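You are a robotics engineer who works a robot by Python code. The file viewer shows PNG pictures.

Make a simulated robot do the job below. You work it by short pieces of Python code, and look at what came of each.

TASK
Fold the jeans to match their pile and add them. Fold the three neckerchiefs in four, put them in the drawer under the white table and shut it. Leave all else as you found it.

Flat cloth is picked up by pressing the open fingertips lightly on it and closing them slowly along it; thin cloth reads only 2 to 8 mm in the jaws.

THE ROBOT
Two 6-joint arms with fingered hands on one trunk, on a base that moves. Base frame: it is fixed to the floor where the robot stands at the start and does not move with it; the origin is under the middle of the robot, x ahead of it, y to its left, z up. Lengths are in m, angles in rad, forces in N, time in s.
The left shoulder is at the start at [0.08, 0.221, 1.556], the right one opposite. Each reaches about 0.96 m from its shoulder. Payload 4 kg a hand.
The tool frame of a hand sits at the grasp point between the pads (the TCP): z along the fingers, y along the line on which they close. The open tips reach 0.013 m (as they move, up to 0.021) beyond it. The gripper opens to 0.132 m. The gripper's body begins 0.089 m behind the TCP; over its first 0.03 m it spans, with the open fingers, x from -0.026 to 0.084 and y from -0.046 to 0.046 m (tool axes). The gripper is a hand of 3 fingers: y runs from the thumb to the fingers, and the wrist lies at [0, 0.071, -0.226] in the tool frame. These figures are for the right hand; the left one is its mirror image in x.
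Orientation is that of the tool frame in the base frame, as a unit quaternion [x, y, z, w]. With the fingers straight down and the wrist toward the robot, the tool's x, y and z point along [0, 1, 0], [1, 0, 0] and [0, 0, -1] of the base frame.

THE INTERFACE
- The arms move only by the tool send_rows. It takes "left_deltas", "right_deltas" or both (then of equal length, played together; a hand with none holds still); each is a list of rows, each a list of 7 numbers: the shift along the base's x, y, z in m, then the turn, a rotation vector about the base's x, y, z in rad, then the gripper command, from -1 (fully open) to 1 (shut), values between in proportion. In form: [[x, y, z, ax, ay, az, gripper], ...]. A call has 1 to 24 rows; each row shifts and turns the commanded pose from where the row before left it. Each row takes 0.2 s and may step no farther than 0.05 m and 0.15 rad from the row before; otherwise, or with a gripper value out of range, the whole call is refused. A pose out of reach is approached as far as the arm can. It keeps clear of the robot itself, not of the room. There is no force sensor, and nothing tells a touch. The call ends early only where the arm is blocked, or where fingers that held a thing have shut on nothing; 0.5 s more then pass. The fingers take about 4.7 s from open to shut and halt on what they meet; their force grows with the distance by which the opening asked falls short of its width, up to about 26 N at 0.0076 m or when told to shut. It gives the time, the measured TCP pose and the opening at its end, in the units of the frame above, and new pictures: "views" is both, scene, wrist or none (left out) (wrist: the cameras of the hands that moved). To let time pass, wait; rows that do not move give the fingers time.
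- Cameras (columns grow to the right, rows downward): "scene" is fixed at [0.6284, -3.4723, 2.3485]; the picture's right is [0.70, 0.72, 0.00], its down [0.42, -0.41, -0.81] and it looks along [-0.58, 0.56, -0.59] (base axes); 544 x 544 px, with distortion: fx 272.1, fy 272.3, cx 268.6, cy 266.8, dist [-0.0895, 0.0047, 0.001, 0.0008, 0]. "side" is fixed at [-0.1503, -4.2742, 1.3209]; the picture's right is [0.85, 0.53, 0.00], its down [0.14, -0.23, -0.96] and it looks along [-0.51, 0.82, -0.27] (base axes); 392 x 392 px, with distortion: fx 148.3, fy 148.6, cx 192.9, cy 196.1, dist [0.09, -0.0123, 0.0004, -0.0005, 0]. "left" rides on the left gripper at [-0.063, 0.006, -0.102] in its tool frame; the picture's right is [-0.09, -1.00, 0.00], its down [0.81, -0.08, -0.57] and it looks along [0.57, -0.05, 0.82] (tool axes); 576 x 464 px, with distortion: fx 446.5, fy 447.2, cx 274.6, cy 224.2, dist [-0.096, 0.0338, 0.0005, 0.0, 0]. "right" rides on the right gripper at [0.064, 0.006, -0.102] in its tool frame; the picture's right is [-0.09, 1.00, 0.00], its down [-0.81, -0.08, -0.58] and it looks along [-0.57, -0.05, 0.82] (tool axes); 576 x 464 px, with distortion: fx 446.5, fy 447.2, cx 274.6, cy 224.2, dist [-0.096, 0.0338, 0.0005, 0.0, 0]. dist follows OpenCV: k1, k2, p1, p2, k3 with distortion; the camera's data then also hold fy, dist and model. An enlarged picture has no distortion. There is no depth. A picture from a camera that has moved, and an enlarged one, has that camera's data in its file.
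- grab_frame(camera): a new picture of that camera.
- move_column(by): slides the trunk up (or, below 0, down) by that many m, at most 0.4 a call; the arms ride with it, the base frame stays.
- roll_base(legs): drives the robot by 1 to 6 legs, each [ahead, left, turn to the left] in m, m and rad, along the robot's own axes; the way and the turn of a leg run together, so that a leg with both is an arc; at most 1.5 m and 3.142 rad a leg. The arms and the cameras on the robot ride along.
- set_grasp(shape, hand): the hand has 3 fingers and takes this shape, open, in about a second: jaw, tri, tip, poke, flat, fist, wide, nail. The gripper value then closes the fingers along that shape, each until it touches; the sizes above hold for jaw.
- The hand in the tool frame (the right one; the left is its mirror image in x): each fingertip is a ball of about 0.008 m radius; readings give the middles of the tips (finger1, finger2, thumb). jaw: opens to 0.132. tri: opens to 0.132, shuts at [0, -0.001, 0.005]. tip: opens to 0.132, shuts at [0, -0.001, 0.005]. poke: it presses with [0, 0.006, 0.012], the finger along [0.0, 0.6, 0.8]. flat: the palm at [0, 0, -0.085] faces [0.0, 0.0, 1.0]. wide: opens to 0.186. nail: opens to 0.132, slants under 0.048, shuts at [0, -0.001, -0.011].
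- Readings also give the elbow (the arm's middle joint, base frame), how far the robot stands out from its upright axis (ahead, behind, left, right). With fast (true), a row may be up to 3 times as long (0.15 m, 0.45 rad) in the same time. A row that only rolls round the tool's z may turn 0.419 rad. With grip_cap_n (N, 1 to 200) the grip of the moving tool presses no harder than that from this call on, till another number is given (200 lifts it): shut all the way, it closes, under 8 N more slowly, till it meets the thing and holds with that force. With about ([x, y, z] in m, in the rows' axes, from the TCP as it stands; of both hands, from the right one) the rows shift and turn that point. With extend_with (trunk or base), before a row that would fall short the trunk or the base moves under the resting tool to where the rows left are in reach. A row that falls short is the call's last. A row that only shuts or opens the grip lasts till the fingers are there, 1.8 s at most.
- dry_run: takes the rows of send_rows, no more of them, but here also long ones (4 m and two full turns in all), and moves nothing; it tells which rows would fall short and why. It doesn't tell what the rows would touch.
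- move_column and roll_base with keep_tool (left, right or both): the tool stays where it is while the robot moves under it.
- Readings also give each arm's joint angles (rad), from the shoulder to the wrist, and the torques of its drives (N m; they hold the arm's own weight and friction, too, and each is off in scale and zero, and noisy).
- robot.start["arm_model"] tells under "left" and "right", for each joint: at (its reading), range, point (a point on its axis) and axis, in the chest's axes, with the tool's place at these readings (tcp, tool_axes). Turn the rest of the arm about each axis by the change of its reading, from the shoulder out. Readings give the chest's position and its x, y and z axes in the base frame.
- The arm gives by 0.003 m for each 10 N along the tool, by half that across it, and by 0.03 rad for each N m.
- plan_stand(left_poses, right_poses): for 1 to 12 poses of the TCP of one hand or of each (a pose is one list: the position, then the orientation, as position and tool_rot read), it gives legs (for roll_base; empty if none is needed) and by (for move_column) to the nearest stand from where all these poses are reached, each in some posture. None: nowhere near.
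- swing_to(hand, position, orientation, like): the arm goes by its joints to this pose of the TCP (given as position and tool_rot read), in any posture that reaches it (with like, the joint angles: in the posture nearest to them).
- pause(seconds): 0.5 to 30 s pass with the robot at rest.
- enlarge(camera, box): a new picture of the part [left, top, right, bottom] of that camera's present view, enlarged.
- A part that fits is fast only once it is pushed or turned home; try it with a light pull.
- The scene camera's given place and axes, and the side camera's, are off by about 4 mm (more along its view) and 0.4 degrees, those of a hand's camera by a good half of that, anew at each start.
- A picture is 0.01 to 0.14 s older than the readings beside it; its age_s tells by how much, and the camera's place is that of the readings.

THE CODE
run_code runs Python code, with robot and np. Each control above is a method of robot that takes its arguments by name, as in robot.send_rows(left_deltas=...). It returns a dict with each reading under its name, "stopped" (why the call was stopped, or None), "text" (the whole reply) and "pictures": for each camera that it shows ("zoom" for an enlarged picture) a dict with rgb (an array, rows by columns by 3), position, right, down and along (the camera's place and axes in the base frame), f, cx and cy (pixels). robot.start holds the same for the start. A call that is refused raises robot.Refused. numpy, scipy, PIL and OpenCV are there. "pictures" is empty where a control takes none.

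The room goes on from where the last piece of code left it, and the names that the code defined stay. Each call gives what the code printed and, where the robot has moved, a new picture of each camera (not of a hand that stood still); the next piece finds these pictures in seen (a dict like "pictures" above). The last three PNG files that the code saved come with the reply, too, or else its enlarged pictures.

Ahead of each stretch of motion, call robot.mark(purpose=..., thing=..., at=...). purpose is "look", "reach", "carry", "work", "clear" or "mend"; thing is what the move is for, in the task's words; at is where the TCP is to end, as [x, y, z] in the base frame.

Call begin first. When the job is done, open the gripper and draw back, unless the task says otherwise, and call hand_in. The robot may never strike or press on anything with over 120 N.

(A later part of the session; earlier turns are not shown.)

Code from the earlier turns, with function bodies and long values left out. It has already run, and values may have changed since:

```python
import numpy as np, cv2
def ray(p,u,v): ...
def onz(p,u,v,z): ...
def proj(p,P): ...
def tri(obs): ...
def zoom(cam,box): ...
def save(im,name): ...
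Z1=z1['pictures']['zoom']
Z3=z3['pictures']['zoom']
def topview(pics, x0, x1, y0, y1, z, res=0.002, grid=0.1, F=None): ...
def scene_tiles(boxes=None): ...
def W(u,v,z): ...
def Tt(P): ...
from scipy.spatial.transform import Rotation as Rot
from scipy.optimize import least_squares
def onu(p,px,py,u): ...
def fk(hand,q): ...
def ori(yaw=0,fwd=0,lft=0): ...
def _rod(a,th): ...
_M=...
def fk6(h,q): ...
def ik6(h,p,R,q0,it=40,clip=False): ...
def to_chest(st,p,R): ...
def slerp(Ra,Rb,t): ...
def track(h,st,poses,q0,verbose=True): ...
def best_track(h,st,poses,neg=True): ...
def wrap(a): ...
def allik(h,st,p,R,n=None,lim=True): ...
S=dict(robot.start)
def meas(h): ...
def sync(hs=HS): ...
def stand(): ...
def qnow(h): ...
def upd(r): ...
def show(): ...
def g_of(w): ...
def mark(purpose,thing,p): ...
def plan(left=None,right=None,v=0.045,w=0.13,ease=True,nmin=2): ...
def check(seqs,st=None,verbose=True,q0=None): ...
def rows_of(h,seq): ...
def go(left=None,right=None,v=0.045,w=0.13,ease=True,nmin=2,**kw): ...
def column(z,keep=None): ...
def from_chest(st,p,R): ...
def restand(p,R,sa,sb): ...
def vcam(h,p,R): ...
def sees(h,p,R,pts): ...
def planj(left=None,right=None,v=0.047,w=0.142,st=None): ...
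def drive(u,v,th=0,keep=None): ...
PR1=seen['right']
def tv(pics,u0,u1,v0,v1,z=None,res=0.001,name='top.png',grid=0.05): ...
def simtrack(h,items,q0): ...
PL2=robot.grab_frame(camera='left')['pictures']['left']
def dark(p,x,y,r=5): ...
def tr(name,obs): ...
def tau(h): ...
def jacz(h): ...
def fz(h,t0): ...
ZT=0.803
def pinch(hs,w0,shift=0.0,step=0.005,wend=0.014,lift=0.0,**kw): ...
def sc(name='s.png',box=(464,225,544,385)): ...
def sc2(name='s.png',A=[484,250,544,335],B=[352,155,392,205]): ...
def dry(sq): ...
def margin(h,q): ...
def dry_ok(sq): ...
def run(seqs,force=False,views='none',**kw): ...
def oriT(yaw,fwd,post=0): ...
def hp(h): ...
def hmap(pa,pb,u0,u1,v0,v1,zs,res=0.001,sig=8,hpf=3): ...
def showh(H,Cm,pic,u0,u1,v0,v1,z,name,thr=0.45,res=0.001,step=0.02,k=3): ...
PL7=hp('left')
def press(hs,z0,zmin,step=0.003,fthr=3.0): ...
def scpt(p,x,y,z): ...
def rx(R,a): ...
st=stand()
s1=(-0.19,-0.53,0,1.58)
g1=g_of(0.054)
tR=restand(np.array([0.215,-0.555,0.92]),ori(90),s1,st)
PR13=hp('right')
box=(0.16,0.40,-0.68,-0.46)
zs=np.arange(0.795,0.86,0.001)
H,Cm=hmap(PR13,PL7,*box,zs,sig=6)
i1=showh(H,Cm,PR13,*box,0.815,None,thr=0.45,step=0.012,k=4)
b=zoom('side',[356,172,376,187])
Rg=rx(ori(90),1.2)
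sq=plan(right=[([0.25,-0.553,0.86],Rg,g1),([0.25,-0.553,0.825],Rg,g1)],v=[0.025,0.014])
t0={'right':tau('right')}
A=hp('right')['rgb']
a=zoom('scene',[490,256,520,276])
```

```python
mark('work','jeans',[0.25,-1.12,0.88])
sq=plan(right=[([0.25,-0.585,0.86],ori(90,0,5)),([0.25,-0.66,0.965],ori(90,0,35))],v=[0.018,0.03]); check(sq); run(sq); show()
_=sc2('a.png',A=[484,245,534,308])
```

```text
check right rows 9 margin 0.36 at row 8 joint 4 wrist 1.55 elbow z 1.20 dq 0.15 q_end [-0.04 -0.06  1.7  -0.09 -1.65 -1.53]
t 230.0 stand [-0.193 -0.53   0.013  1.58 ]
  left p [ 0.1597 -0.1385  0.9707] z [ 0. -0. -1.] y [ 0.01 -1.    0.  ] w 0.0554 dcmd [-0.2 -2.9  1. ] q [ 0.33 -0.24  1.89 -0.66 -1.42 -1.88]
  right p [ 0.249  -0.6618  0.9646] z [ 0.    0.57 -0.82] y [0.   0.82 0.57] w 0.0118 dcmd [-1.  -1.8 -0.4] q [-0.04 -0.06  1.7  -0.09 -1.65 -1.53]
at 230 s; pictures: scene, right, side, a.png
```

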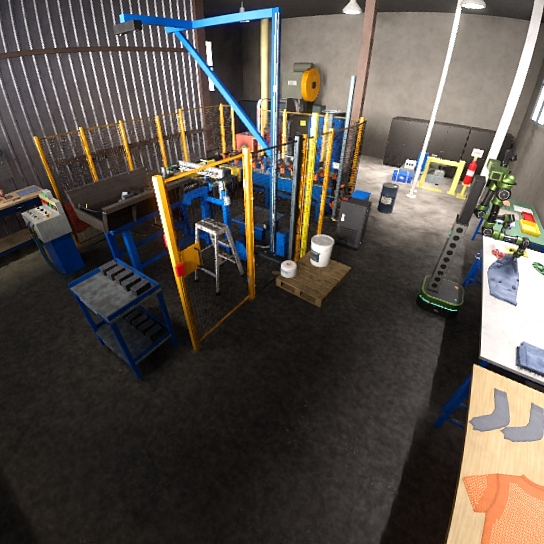

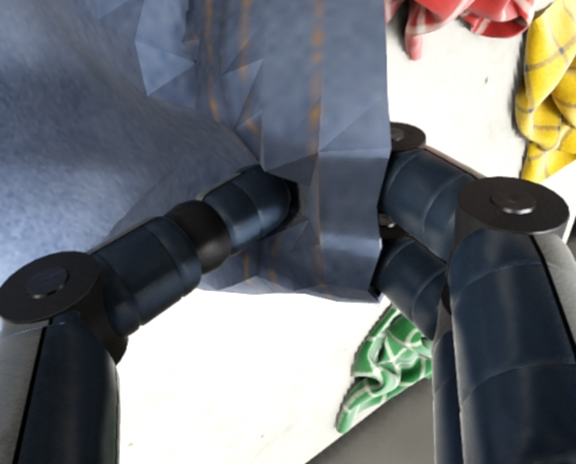

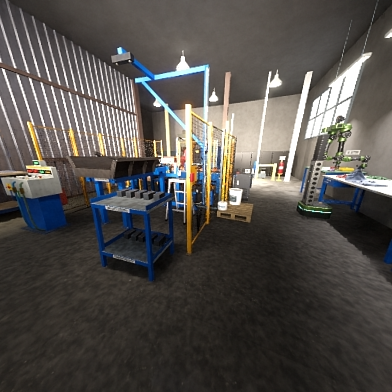

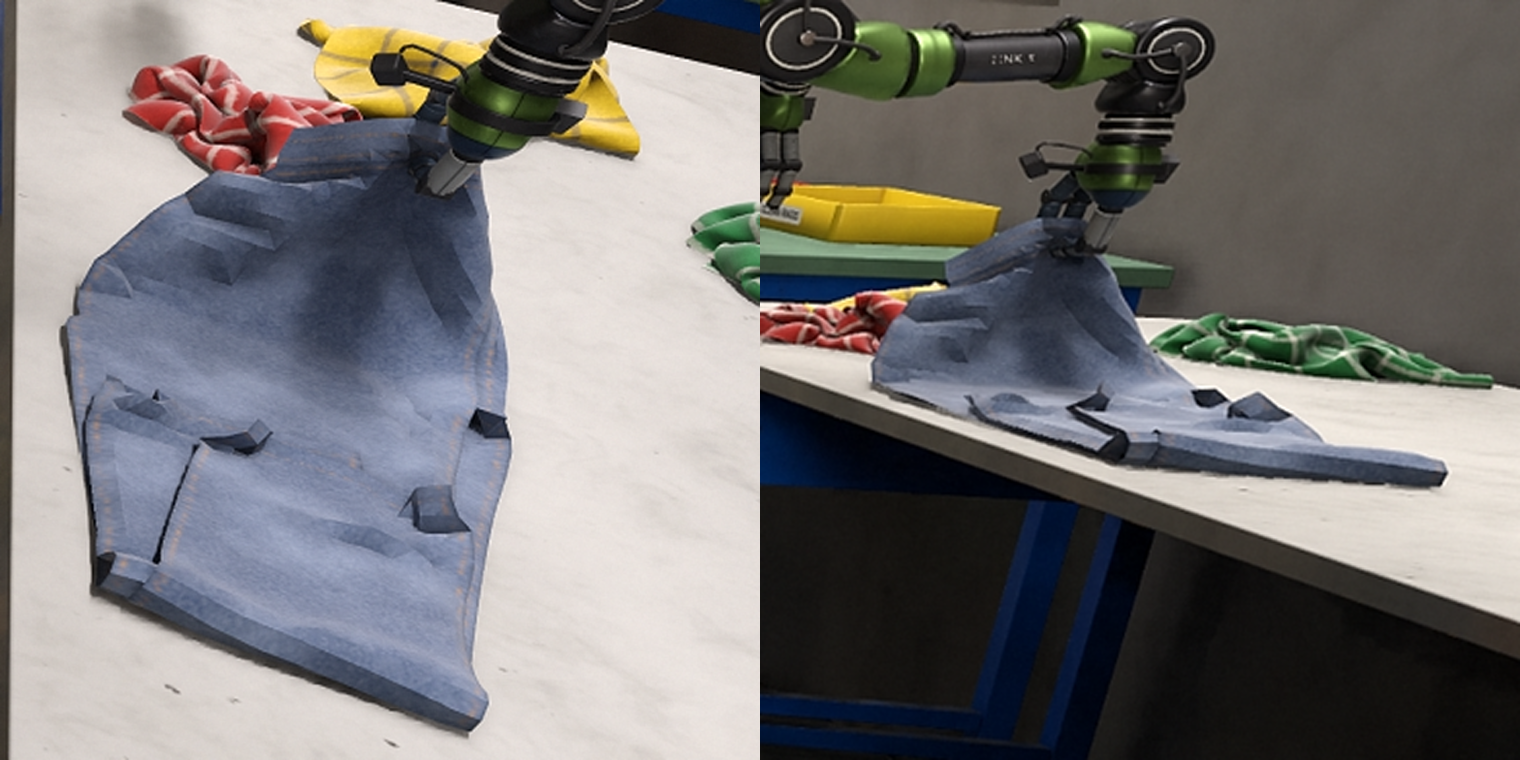

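```python
sq=plan(right=[([0.247,-0.715,1.005],ori(90,0,78))],v=0.03,w=0.12); check(sq); run(sq)
st=stand(); drive(-0.19,st[1]-0.27,0.0); show()
_=sc2('a.png',A=[484,255,534,318])
```

```text
check right rows 8 margin 0.29 at row 7 joint 4 wrist 1.63 elbow z 1.20 dq 0.11 q_end [ 0.46  0.06  1.36  0.59 -1.72 -2.02]
t 234.6 stand [-0.194 -0.803 -0.007  1.58 ]
  left p [ 0.1687 -0.4155  0.9698] z [ 0. -0. -1.] y [-0.01 -1.    0.  ] w 0.0554 dcmd [0. 0. 0.] q [ 0.33 -0.24  1.89 -0.66 -1.42 -1.88]
  right p [ 0.2448 -0.995   1.0055] z [ 0.02  0.98 -0.21] y [0.01 0.21 0.98] w 0.0094 dcmd [0. 0. 0.] q [ 0.46  0.07  1.36  0.6  -1.72 -2.02]
at 235 s; pictures: scene, right, left, side, a.png
```

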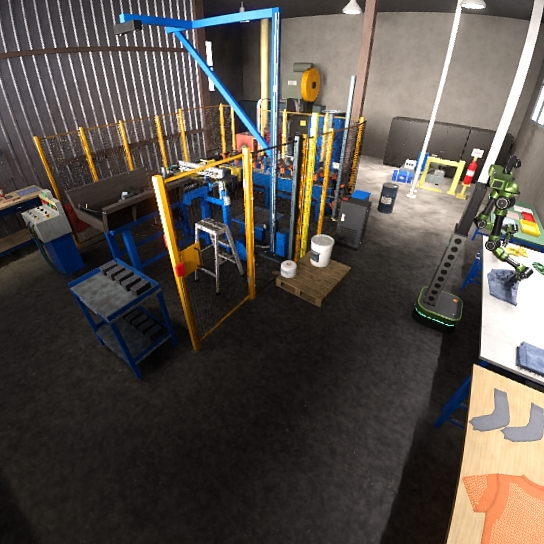

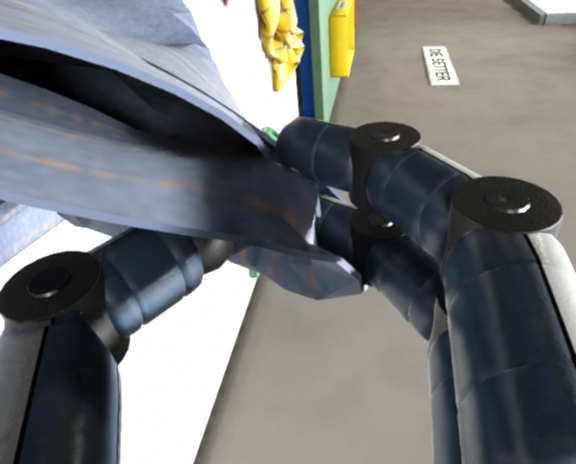

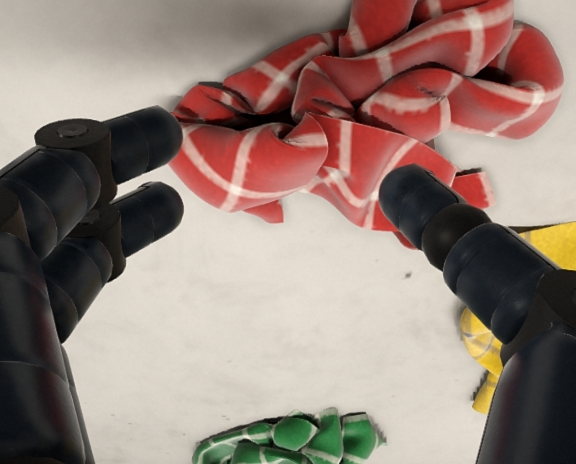

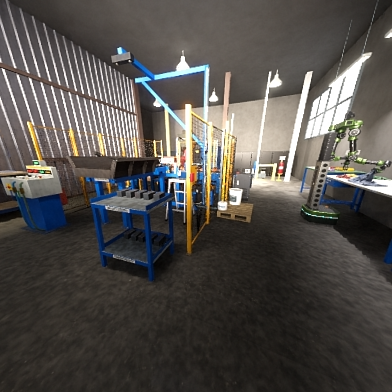

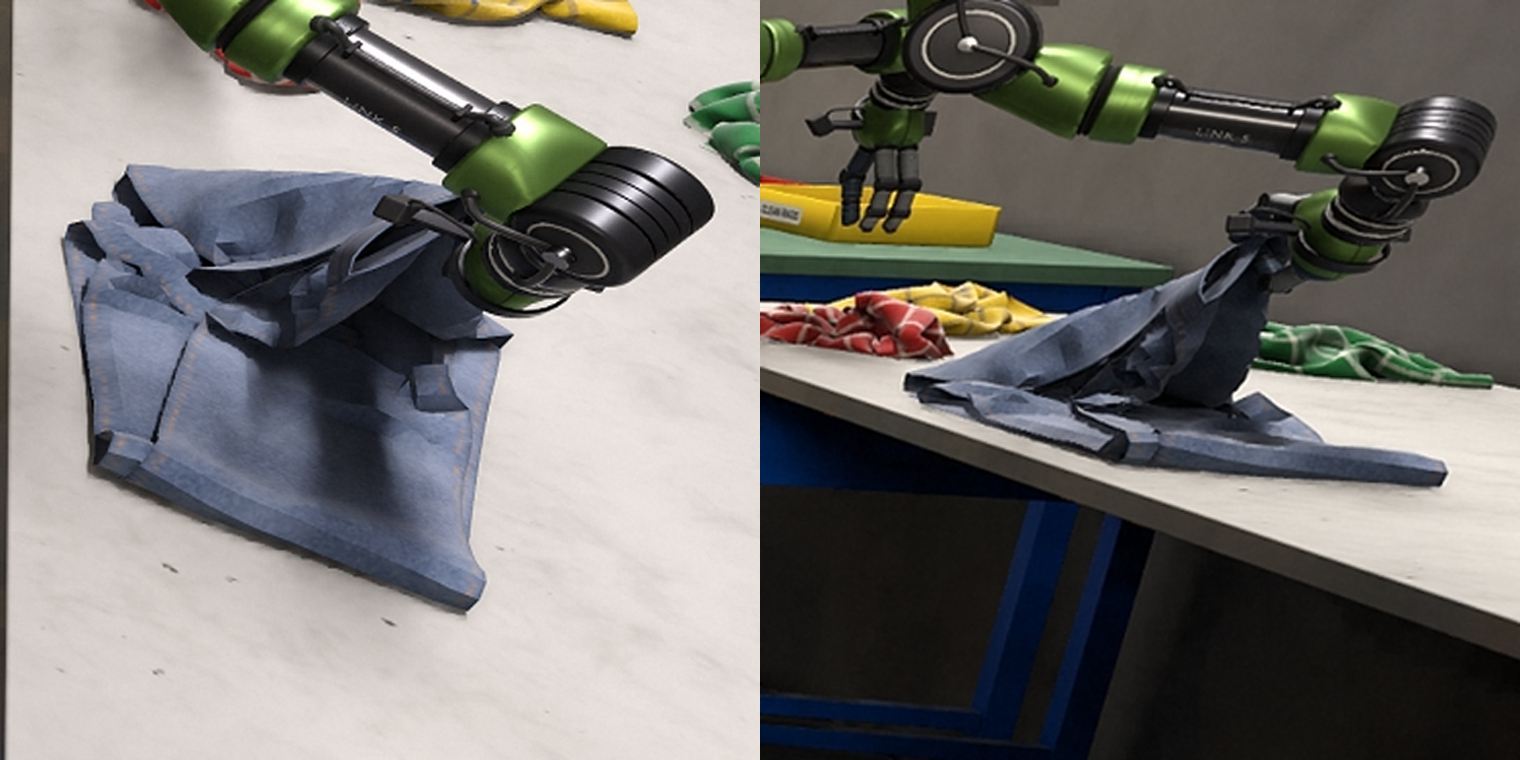

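```python
column(1.52); st=stand(); drive(-0.194,st[1]-0.10,0.0); show()
_=sc2('a.png',A=[484,262,534,320])
```

```text
t 239.1 stand [-0.193 -0.899 -0.006  1.52 ]
  left p [ 0.1661 -0.515   0.9103] z [ 0. -0. -1.] y [-0. -1.  0.] w 0.0554 dcmd [0. 0. 0.] q [ 0.34 -0.24  1.89 -0.66 -1.42 -1.88]
  right p [ 0.2464 -1.0942  0.945 ] z [ 0.01  0.98 -0.21] y [0.01 0.21 0.98] w 0.0092 dcmd [0. 0. 0.] q [ 0.46  0.07  1.35  0.6  -1.72 -2.02]
at 239 s; pictures: scene, right, left, side, a.png
```

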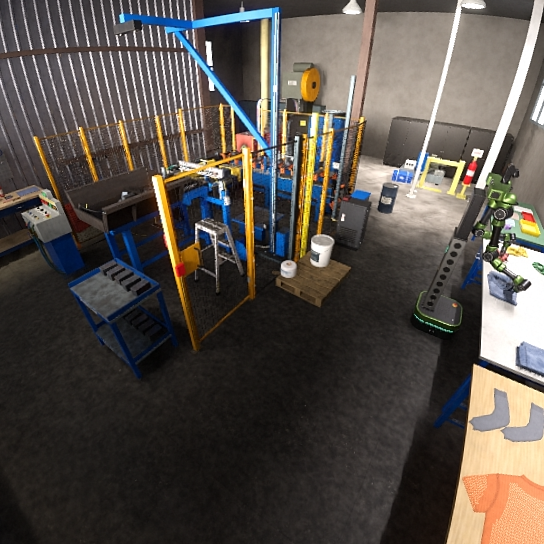

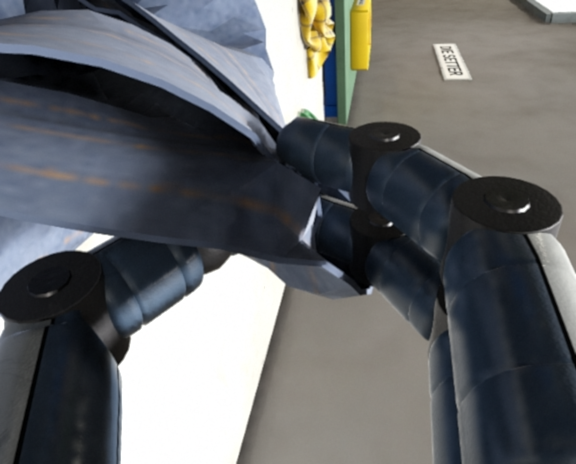

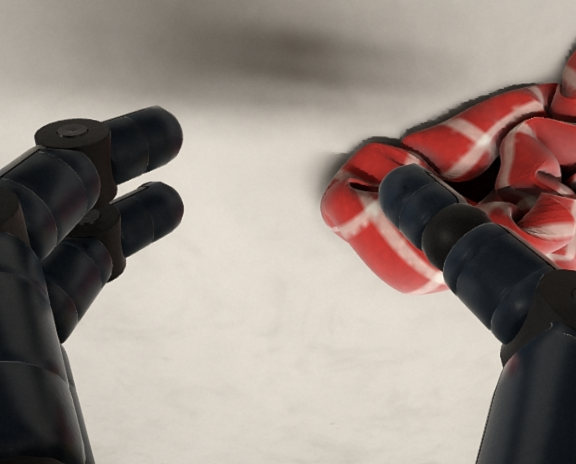

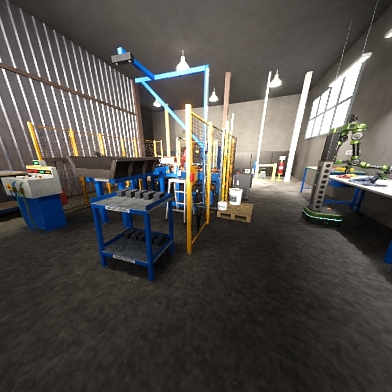

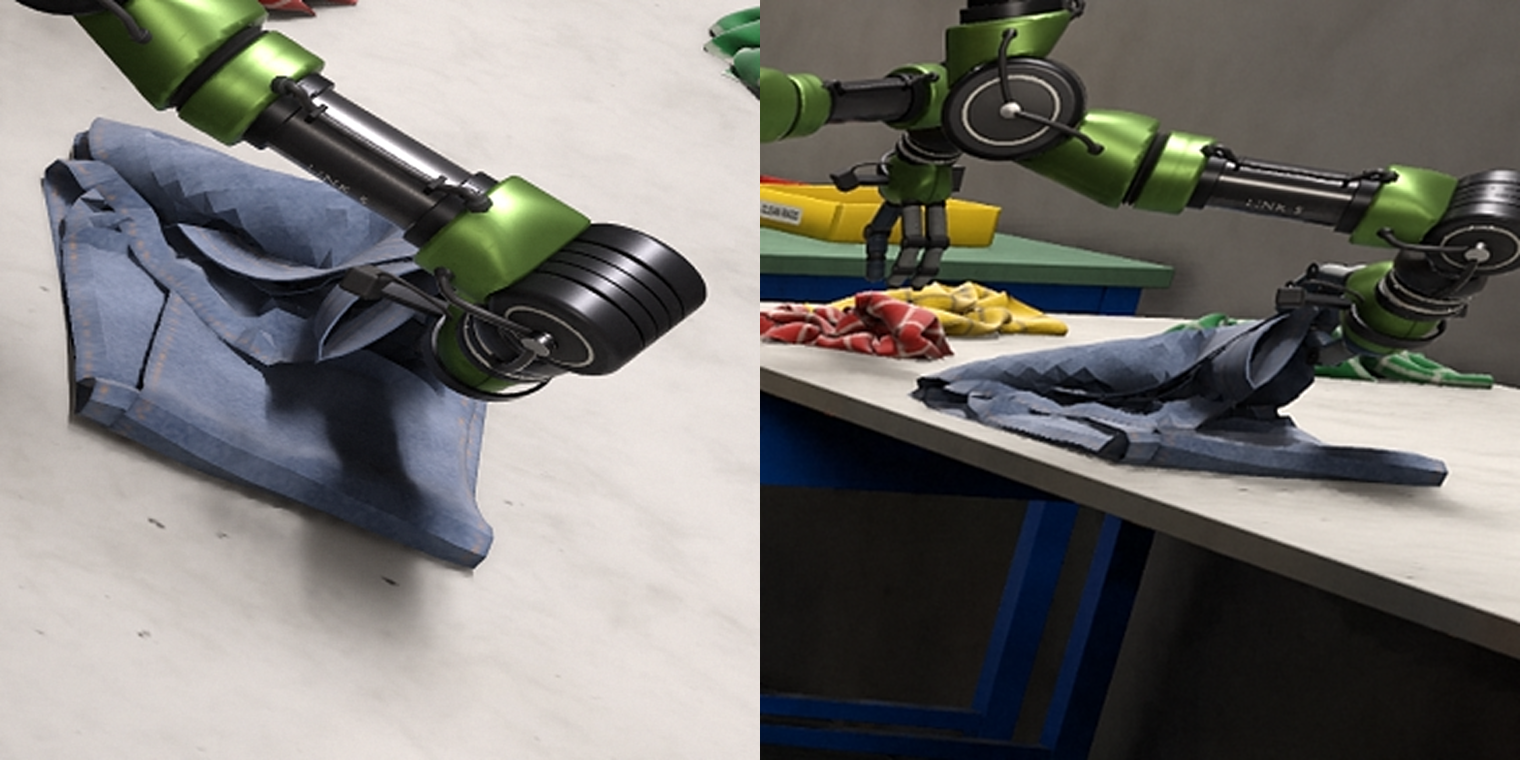

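```python
sq=plan(right=[([0.24,-1.145,0.885],ori(90,0,76))],v=0.015); check(sq); run(sq); show()
_=sc2('a.png',A=[484,262,534,320])
T1=scene_tiles(); tv(T1,-0.02,0.45,-1.4,-0.7,z=0.82,res=0.0007,name='b.png')
```

```text
check right rows 7 margin 0.29 at row 0 joint 4 wrist 1.59 elbow z 1.15 dq 0.06 q_end [ 0.56  0.2   1.02  0.52 -1.59 -2.23]
t 241.6 stand [-0.194 -0.899 -0.006  1.52 ]
  left p [ 0.1661 -0.5162  0.9108] z [ 0. -0. -1.] y [-0. -1.  0.] w 0.0554 dcmd [-0.  -1.2  0.5] q [ 0.34 -0.24  1.89 -0.66 -1.42 -1.88]
  right p [ 0.2403 -1.147   0.8851] z [ 0.01  0.97 -0.24] y [0.   0.24 0.97] w 0.0092 dcmd [ 0.3 -2.   0.1] q [ 0.57  0.19  1.04  0.52 -1.6  -2.22]
at 242 s; pictures: scene, right, side, a.png, b.png
```

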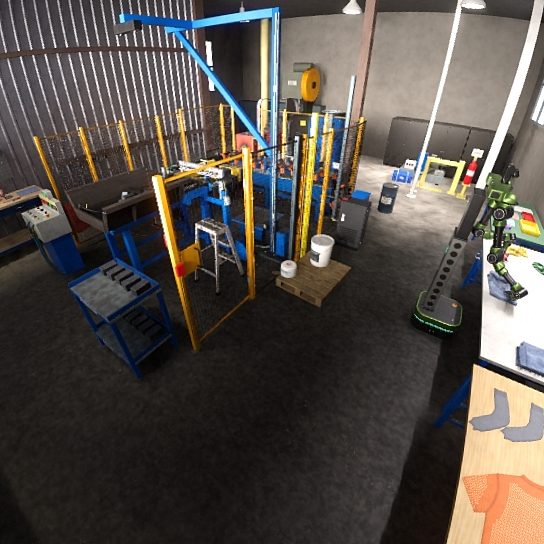

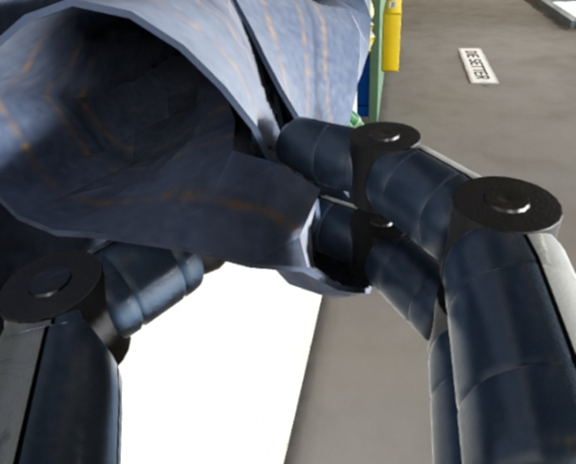

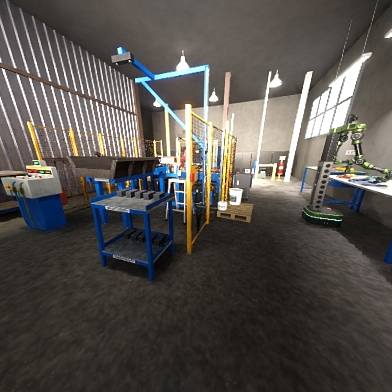

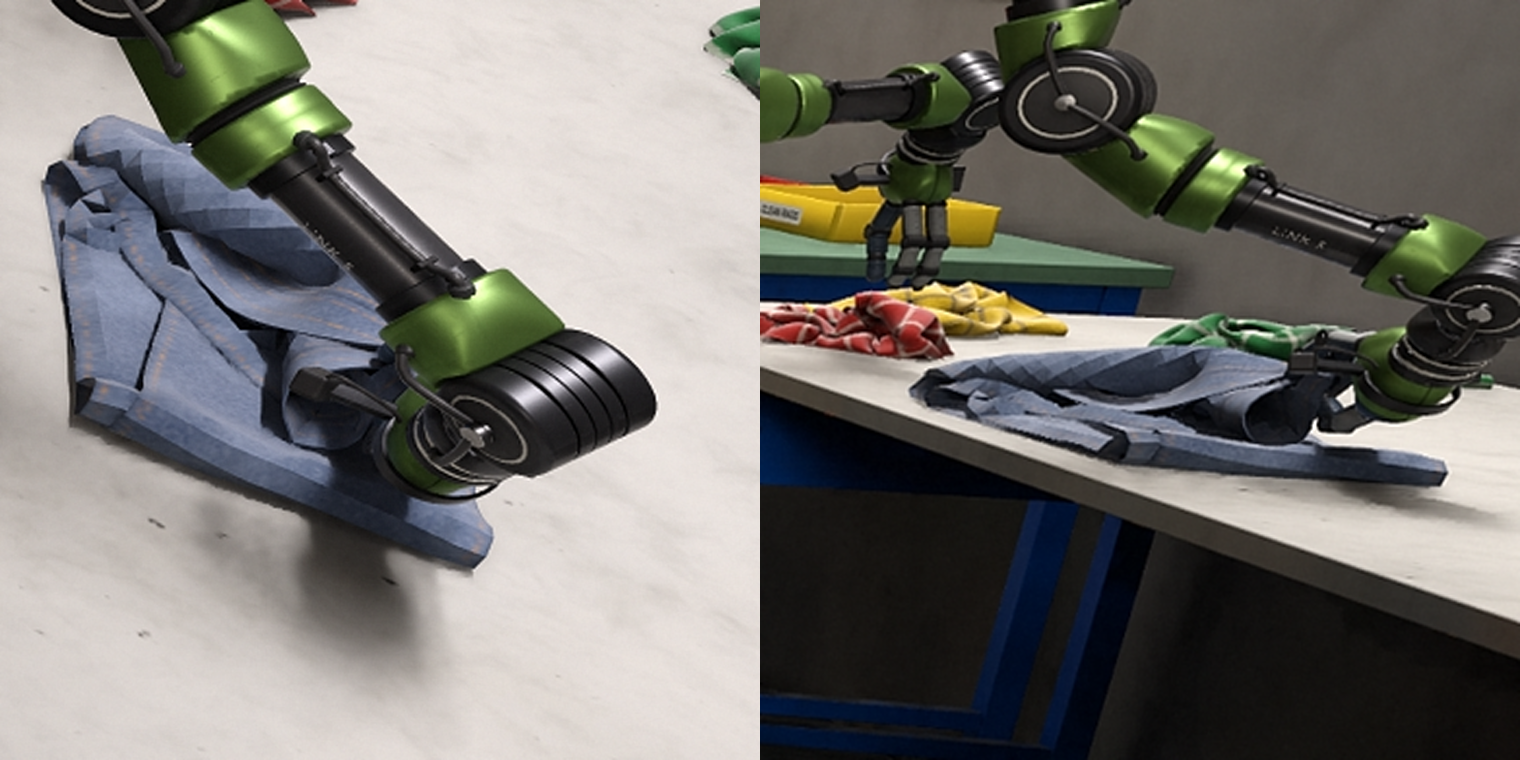

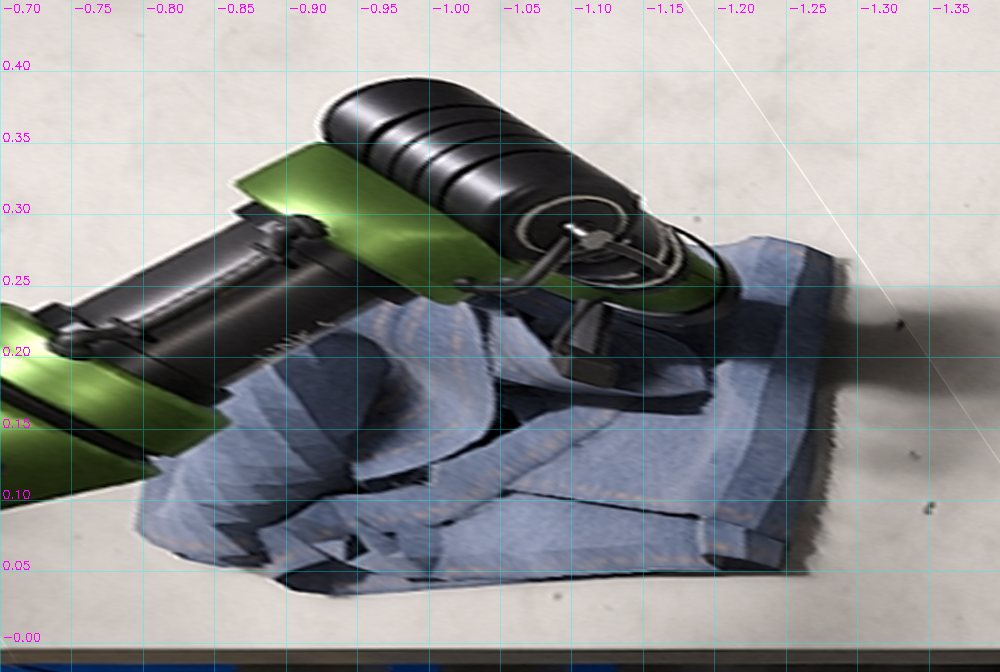

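```python
mark('clear','jeans',[0.1,-1.08,1.02])
g1=g_of(0.04)
go(right=[([0.24,-1.165,0.884],ori(90,0,66),g1)],nmin=6)
sq=plan(right=[([0.24,-1.235,0.895],ori(90,0,55),g1),([0.19,-1.21,0.98],ori(95,3,25),g1),([0.10,-1.10,1.0],ori(100,0,0),g1)],v=0.035); check(sq); run(sq); show()
PR14=hp('right'); tv([PR14],0.05,0.45,-1.32,-0.75,z=0.835,res=0.0005,name='b.png',grid=0.05)
_=sc2('a.png',A=[484,262,534,320])
```

```text
check right rows 12 margin 0.01 at row 11 joint 1 wrist 1.60 elbow z 1.14 dq 0.25 q_end [-0.43 -0.42  2.28 -0.74 -1.95 -1.58]
check right rows 12 margin 0.01 at row 11 joint 1 wrist 1.60 elbow z 1.14 dq 0.25 q_end [-0.43 -0.42  2.28 -0.74 -1.95 -1.58]
Traceback (most recent call last):
  File "code86", line 5, in <module>
    sq=plan(right=[([0.24,-1.235,0.895],ori(90,0,55),g1),([0.19,-1.21,0.98],ori(95,3,25),g1),([0.10,-1.10,1.0],ori(100,0,0),g1)],v=0.035); check(sq); run(sq); show()
                                                                                                                                                      ~~~^^^^
  File "code30", line 10, in run
    check(seqs); raise RuntimeError('path outside limits')
                 ^^^^^^^^^^^^^^^^^^^^^^^^^^^^^^^^^^^^^^^^^
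RuntimeError: path outside limits
at 244 s; pictures: scene, right, side
```

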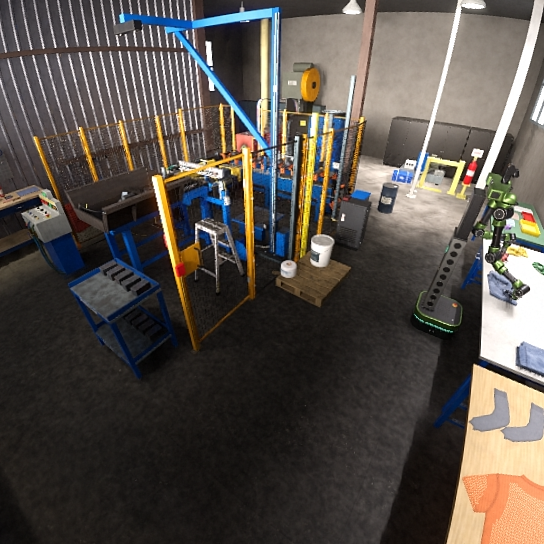

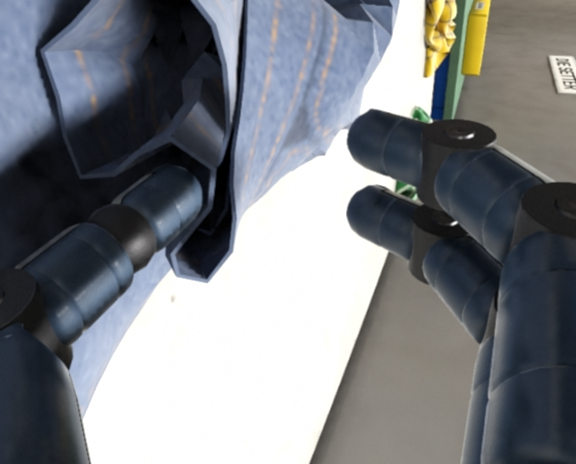

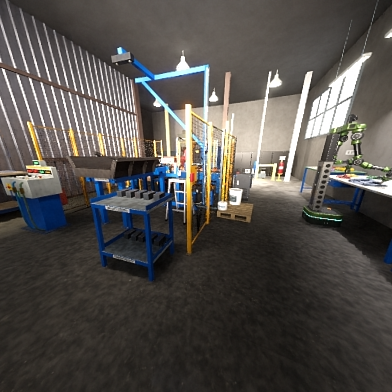

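```python
sq=plan(right=[([0.24,-1.235,0.895],ori(90,0,55),g1),([0.19,-1.21,0.98],ori(95,3,25),g1),([0.12,-1.13,1.0],ori(105,0,0),g1)],v=0.035); check(sq); run(sq); show()
PR14=hp('right'); tv([PR14],0.05,0.45,-1.32,-0.75,z=0.835,res=0.0005,name='b.png',grid=0.05)
_=sc2('a.png',A=[484,262,534,320])
```

```text
check right rows 11 margin 0.02 at row 10 joint 1 wrist 1.60 elbow z 1.14 dq 0.22 q_end [-0.27 -0.41  2.28 -0.72 -1.8  -1.76]
check right rows 11 margin 0.02 at row 10 joint 1 wrist 1.60 elbow z 1.14 dq 0.22 q_end [-0.27 -0.41  2.28 -0.72 -1.8  -1.76]
Traceback (most recent call last):
  File "code87", line 2, in <module>
    sq=plan(right=[([0.24,-1.235,0.895],ori(90,0,55),g1),([0.19,-1.21,0.98],ori(95,3,25),g1),([0.12,-1.13,1.0],ori(105,0,0),g1)],v=0.035); check(sq); run(sq); show()
                                                                                                                                                      ~~~^^^^
  File "code30", line 10, in run
    check(seqs); raise RuntimeError('path outside limits')
                 ^^^^^^^^^^^^^^^^^^^^^^^^^^^^^^^^^^^^^^^^^
RuntimeError: path outside limits
at 244 s; pictures: none, as the robot has not moved
```

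```python
def margin(h,q):
    m=_M[h]; mg=np.minimum(q-m['lo'],m['hi']-q); mg[2]=min(q[2]-0.35,m['hi'][2]-q[2]); mg[1]=min(mg[1],q[1]+0.5); return mg
run(sq); show()
PR14=hp('right'); tv([PR14],0.05,0.45,-1.32,-0.75,z=0.835,res=0.0005,name='b.png',grid=0.05)
_=sc2('a.png',A=[484,262,534,320])
```

```text
t 246.5 stand [-0.194 -0.899 -0.006  1.52 ]
  left p [ 0.166  -0.5159  0.9107] z [ 0. -0. -1.] y [-0. -1.  0.] w 0.0554 dcmd [-0.1 -0.9  0.4] q [ 0.33 -0.24  1.89 -0.66 -1.42 -1.88]
  right p [ 0.1201 -1.1325  1.0007] z [-0. -0. -1.] y [-0.26  0.97  0.  ] w 0.041 dcmd [ 0.1 -2.5  0.7] q [-0.27 -0.42  2.29 -0.72 -1.81 -1.76]
at 246 s; pictures: scene, right, side, b.png, a.png
```

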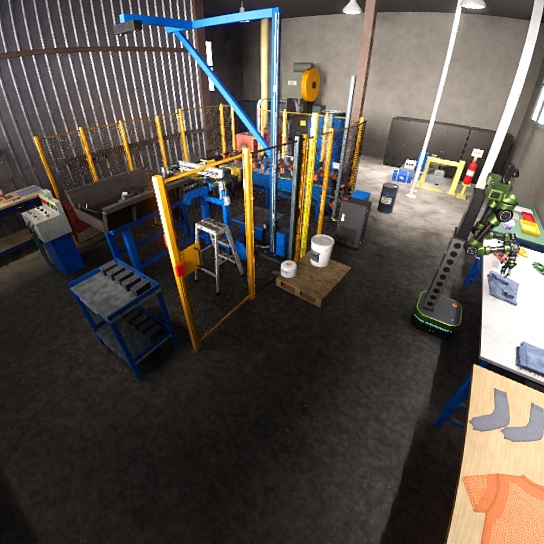

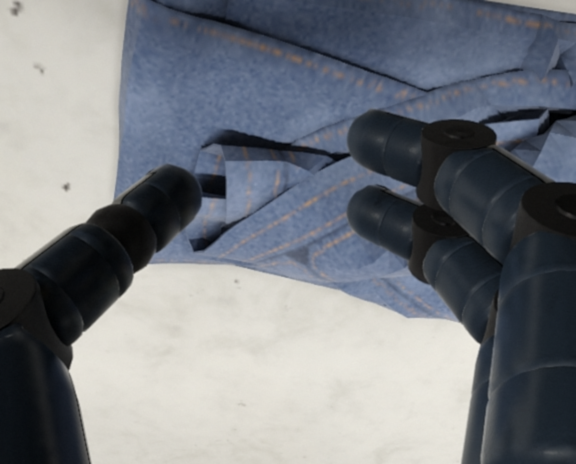

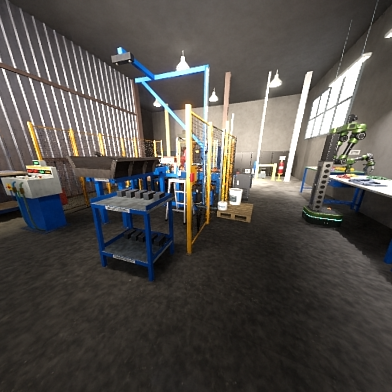

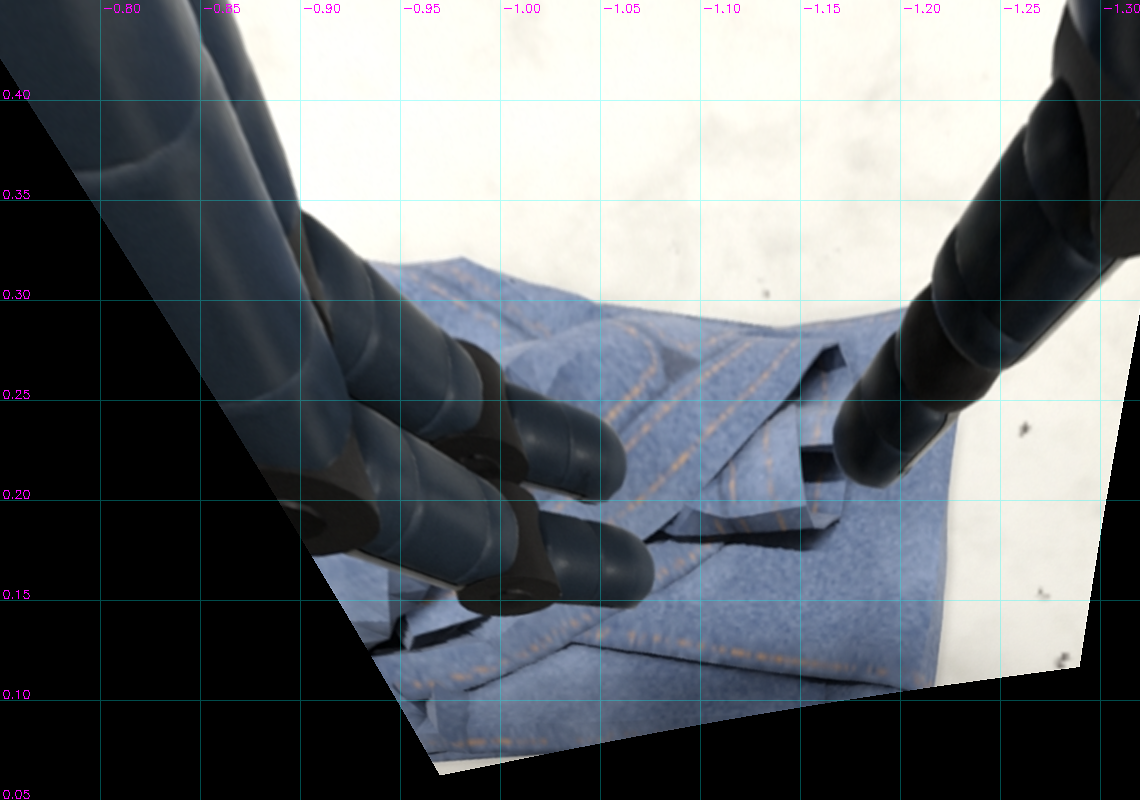

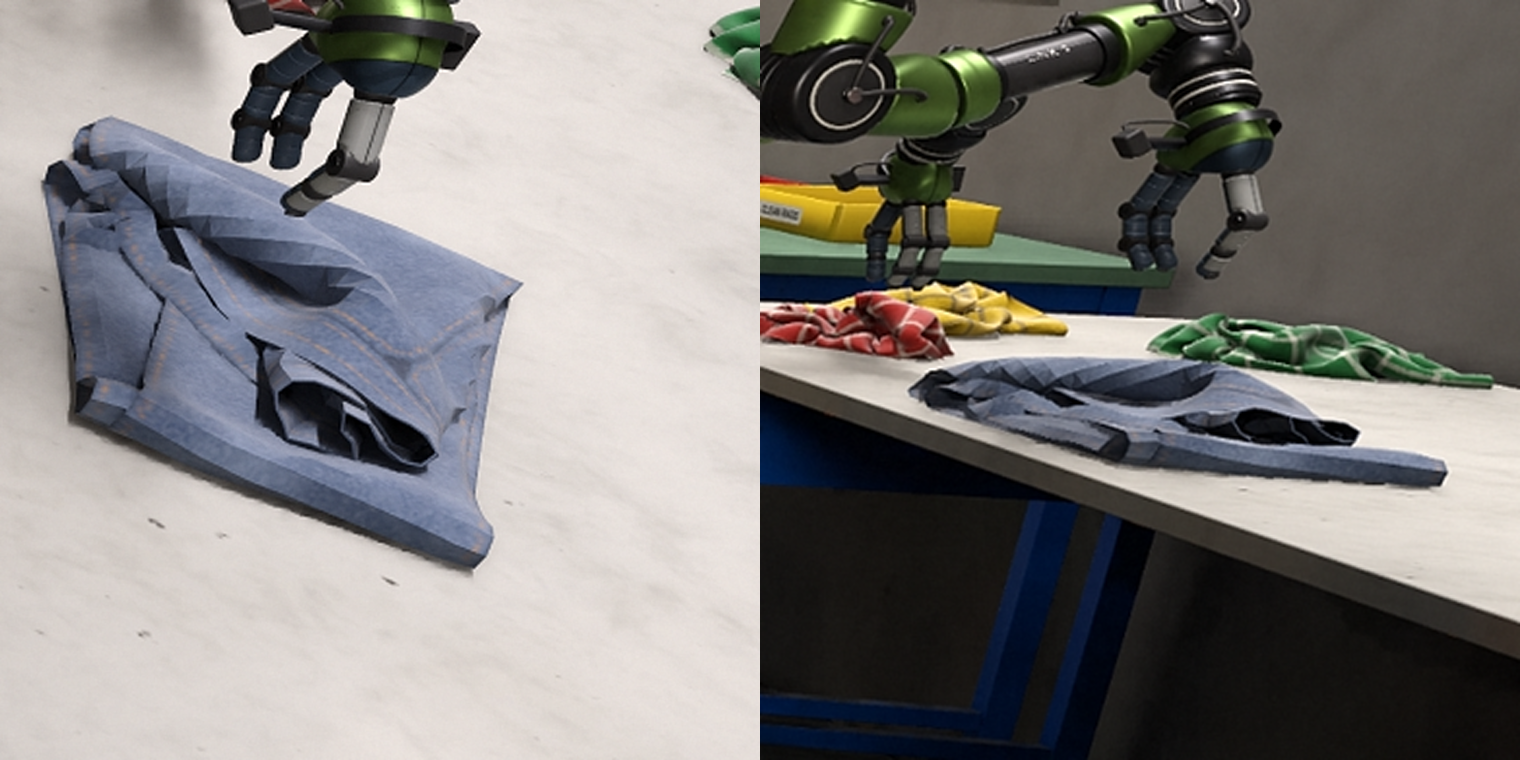

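```python
def tab(p,x,y,z=None): return Tt(onz(p,x,y,ZT if z is None else z))
sp=[tab(*dark(PR14,66,187)),tab(*dark(PR14,38,68)),tab(*dark(PR14,15,9)),tab(*dark(PR1,290,6)),tab(*dark(PR1,311,19)),tab(*dark(PL2,510,126))]
print(np.round(sp,4))
zs_=[zoom('scene',b) for b in ([486,295,536,345],[486,240,536,290])]
ims=[]
for zz_ in zs_:
    im=cv2.resize(zz_['rgb'],None,fx=1.5,fy=1.5,interpolation=cv2.INTER_CUBIC).copy()
    for P_ in sp:
        u_,v_=proj(zz_,W(*P_))*1.5; cv2.circle(im,(int(u_),int(v_)),6,(255,0,0),1)
    ims.append(im)
save(np.hstack(ims),'a.png')
```

```text
[[ 0.2568 -1.2763  0.803 ]
 [ 0.1649 -1.2861  0.803 ]
 [ 0.1283 -1.2978  0.803 ]
 [ 0.2664 -1.6962  0.803 ]
 [ 0.2872 -1.6781  0.803 ]
 [ 0.3386 -0.2987  0.803 ]]
at 246 s; pictures: a.png
```

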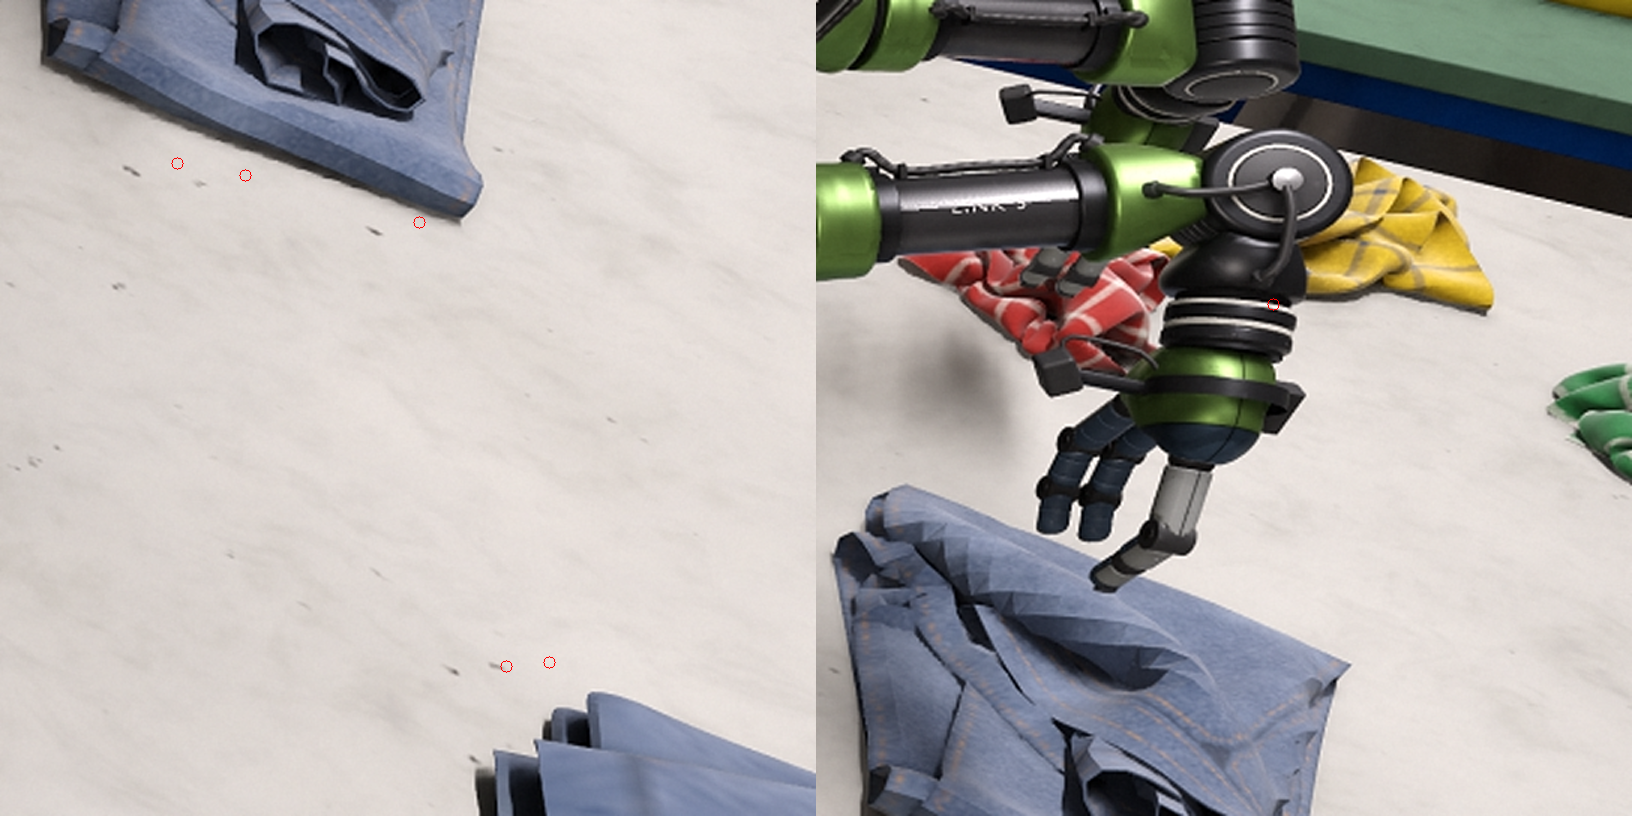

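```python
def tips(h):
    p,R=meas(h); return [p+R@np.array(t) for t in S[h+'_fingertips']]
sd=zoom('side',[352,155,392,205])
obsS=[(zs_[0],375/1.5,231/1.5,sp[0]),(zs_[0],200/1.5,183/1.5,sp[1]),(zs_[0],131/1.5,171/1.5,sp[2]),(zs_[0],452/1.5,670/1.5,sp[3]),(zs_[0],496/1.5,666/1.5,sp[4]),
      (zs_[1],(1105-816)/1.5,577/1.5,tips('right')[2]),(Z1,368,301,np.array([0.367,-0.56,0.81]))]
def corr(p,x):
    q=dict(p); Rc=Rot.from_rotvec(x[:3]).as_matrix()
    for k in ('right','down','along'): q[k]=Rc@np.array(p[k])
    q['position']=np.array(p['position'])+x[3:]; return q
def fit(obs):
    f=lambda x: np.r_[np.concatenate([(proj(corr(p,x),W(*P))-[a,b])/p['f']/0.0007 for p,a,b,P in obs]),x[:3]/0.007,x[3:]/0.006]
    r=least_squares(f,np.zeros(6)); print(r.x.round(4),(r.fun[:-6]*0.0007*3000).round(1)); return r.x
XS=fit(obsS)
im=cv2.resize(sd['rgb'],None,fx=2.5,fy=2.5,interpolation=cv2.INTER_CUBIC).copy()
for P_ in tips('right')+tips('left'):
    u_,v_=proj(sd,W(*P_))*2.5; cv2.circle(im,(int(u_),int(v_)),6,(255,0,0),1); print(u_,v_)
save(im,'a.png')
```

```text
[ 0.0049 -0.0043  0.0007  0.0125  0.0016 -0.001 ] [-2.7 -1.1 -0.  -0.7  2.  -0.6  0.5  0.6 -0.4  0.1  4.   4.4 -3.1 -2.6]
512.2304952747726 345.99153205493343
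546.7378043567476 345.62495022989776
599.6255814099919 355.32965224022655
191.39107854818008 370.5753623284918
221.19642283374844 371.9787715252984
166.66595337383683 360.89553217145755
at 246 s; pictures: a.png
```

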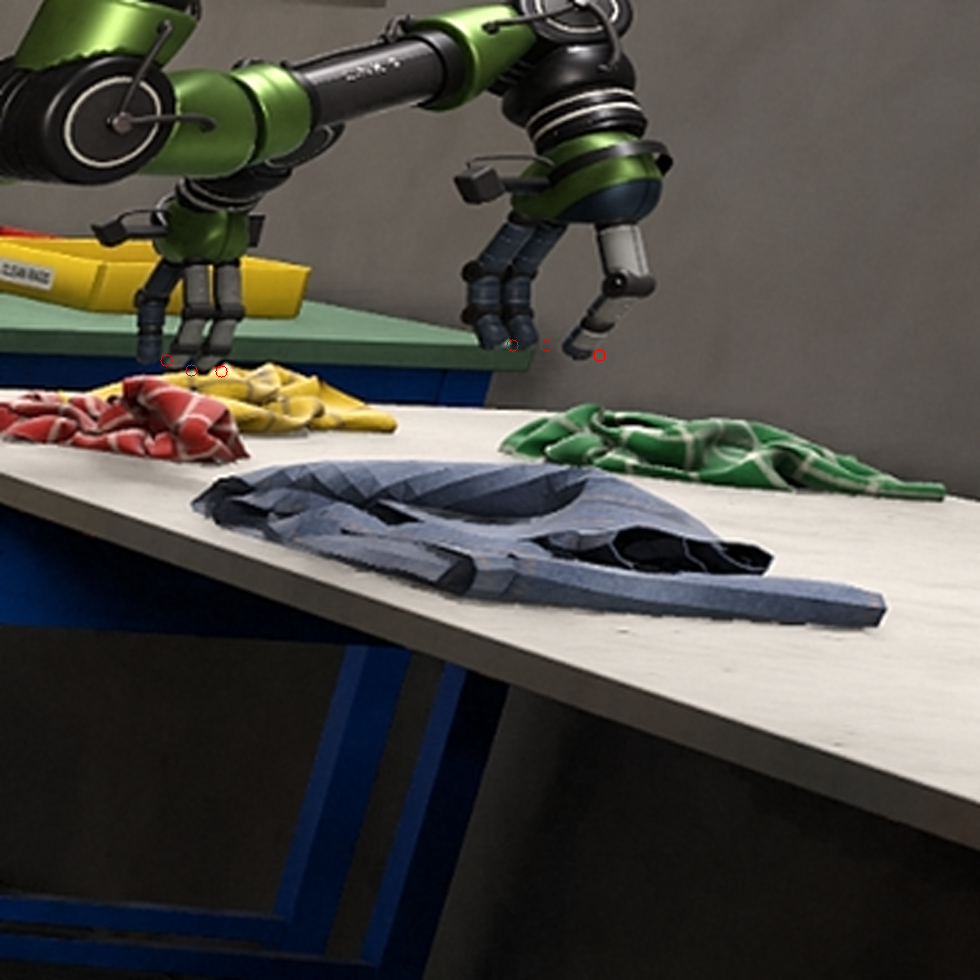

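```python
tR_,tL_=tips('right'),tips('left')
XD=fit([(sd,493/2.5,339/2.5,tR_[0]),(sd,526/2.5,339/2.5,tR_[1]),(sd,576/2.5,348/2.5,tR_[2]),(sd,177/2.5,364/2.5,tL_[0]),(sd,207/2.5,365/2.5,tL_[1]),(sd,150/2.5,354/2.5,tL_[2]),(Z3,122,152,np.array([0.025,0.035,0.803]))][:6])
_zoom0=zoom
def zoom(cam,box):
    p=robot.enlarge(camera=cam,box=[int(b) for b in box])['pictures']['zoom']
    return corr(p,XS) if cam=='scene' else corr(p,XD) if cam=='side' else p
def big(p,k):
    q=dict(p); q['rgb']=cv2.resize(p['rgb'],None,fx=k,fy=k,interpolation=cv2.INTER_CUBIC); q['f']=p['f']*k; q['cx']=(p['cx']+.5)*k-.5; q['cy']=(p['cy']+.5)*k-.5
    if 'fy' in p: q['fy']=p['fy']*k
    return q
a=big(zoom('scene',[486,270,520,304]),1.8); save(a['rgb'],'a.png')
b=big(zoom('right',[150,40,576,330]),2); save(b['rgb'],'b.png')
tv(scene_tiles(),0.0,0.45,-1.3,-0.7,z=0.835,res=0.0006,name='c.png')
```

```text
[-0.0015 -0.0002 -0.0014  0.0056 -0.004   0.0012] [-0.5  0.1  0.7 -0.3  3.   0.3 -1.9 -0.2 -2.2  0.1  0.6  0.1]
at 246 s; pictures: a.png, b.png, c.png
```

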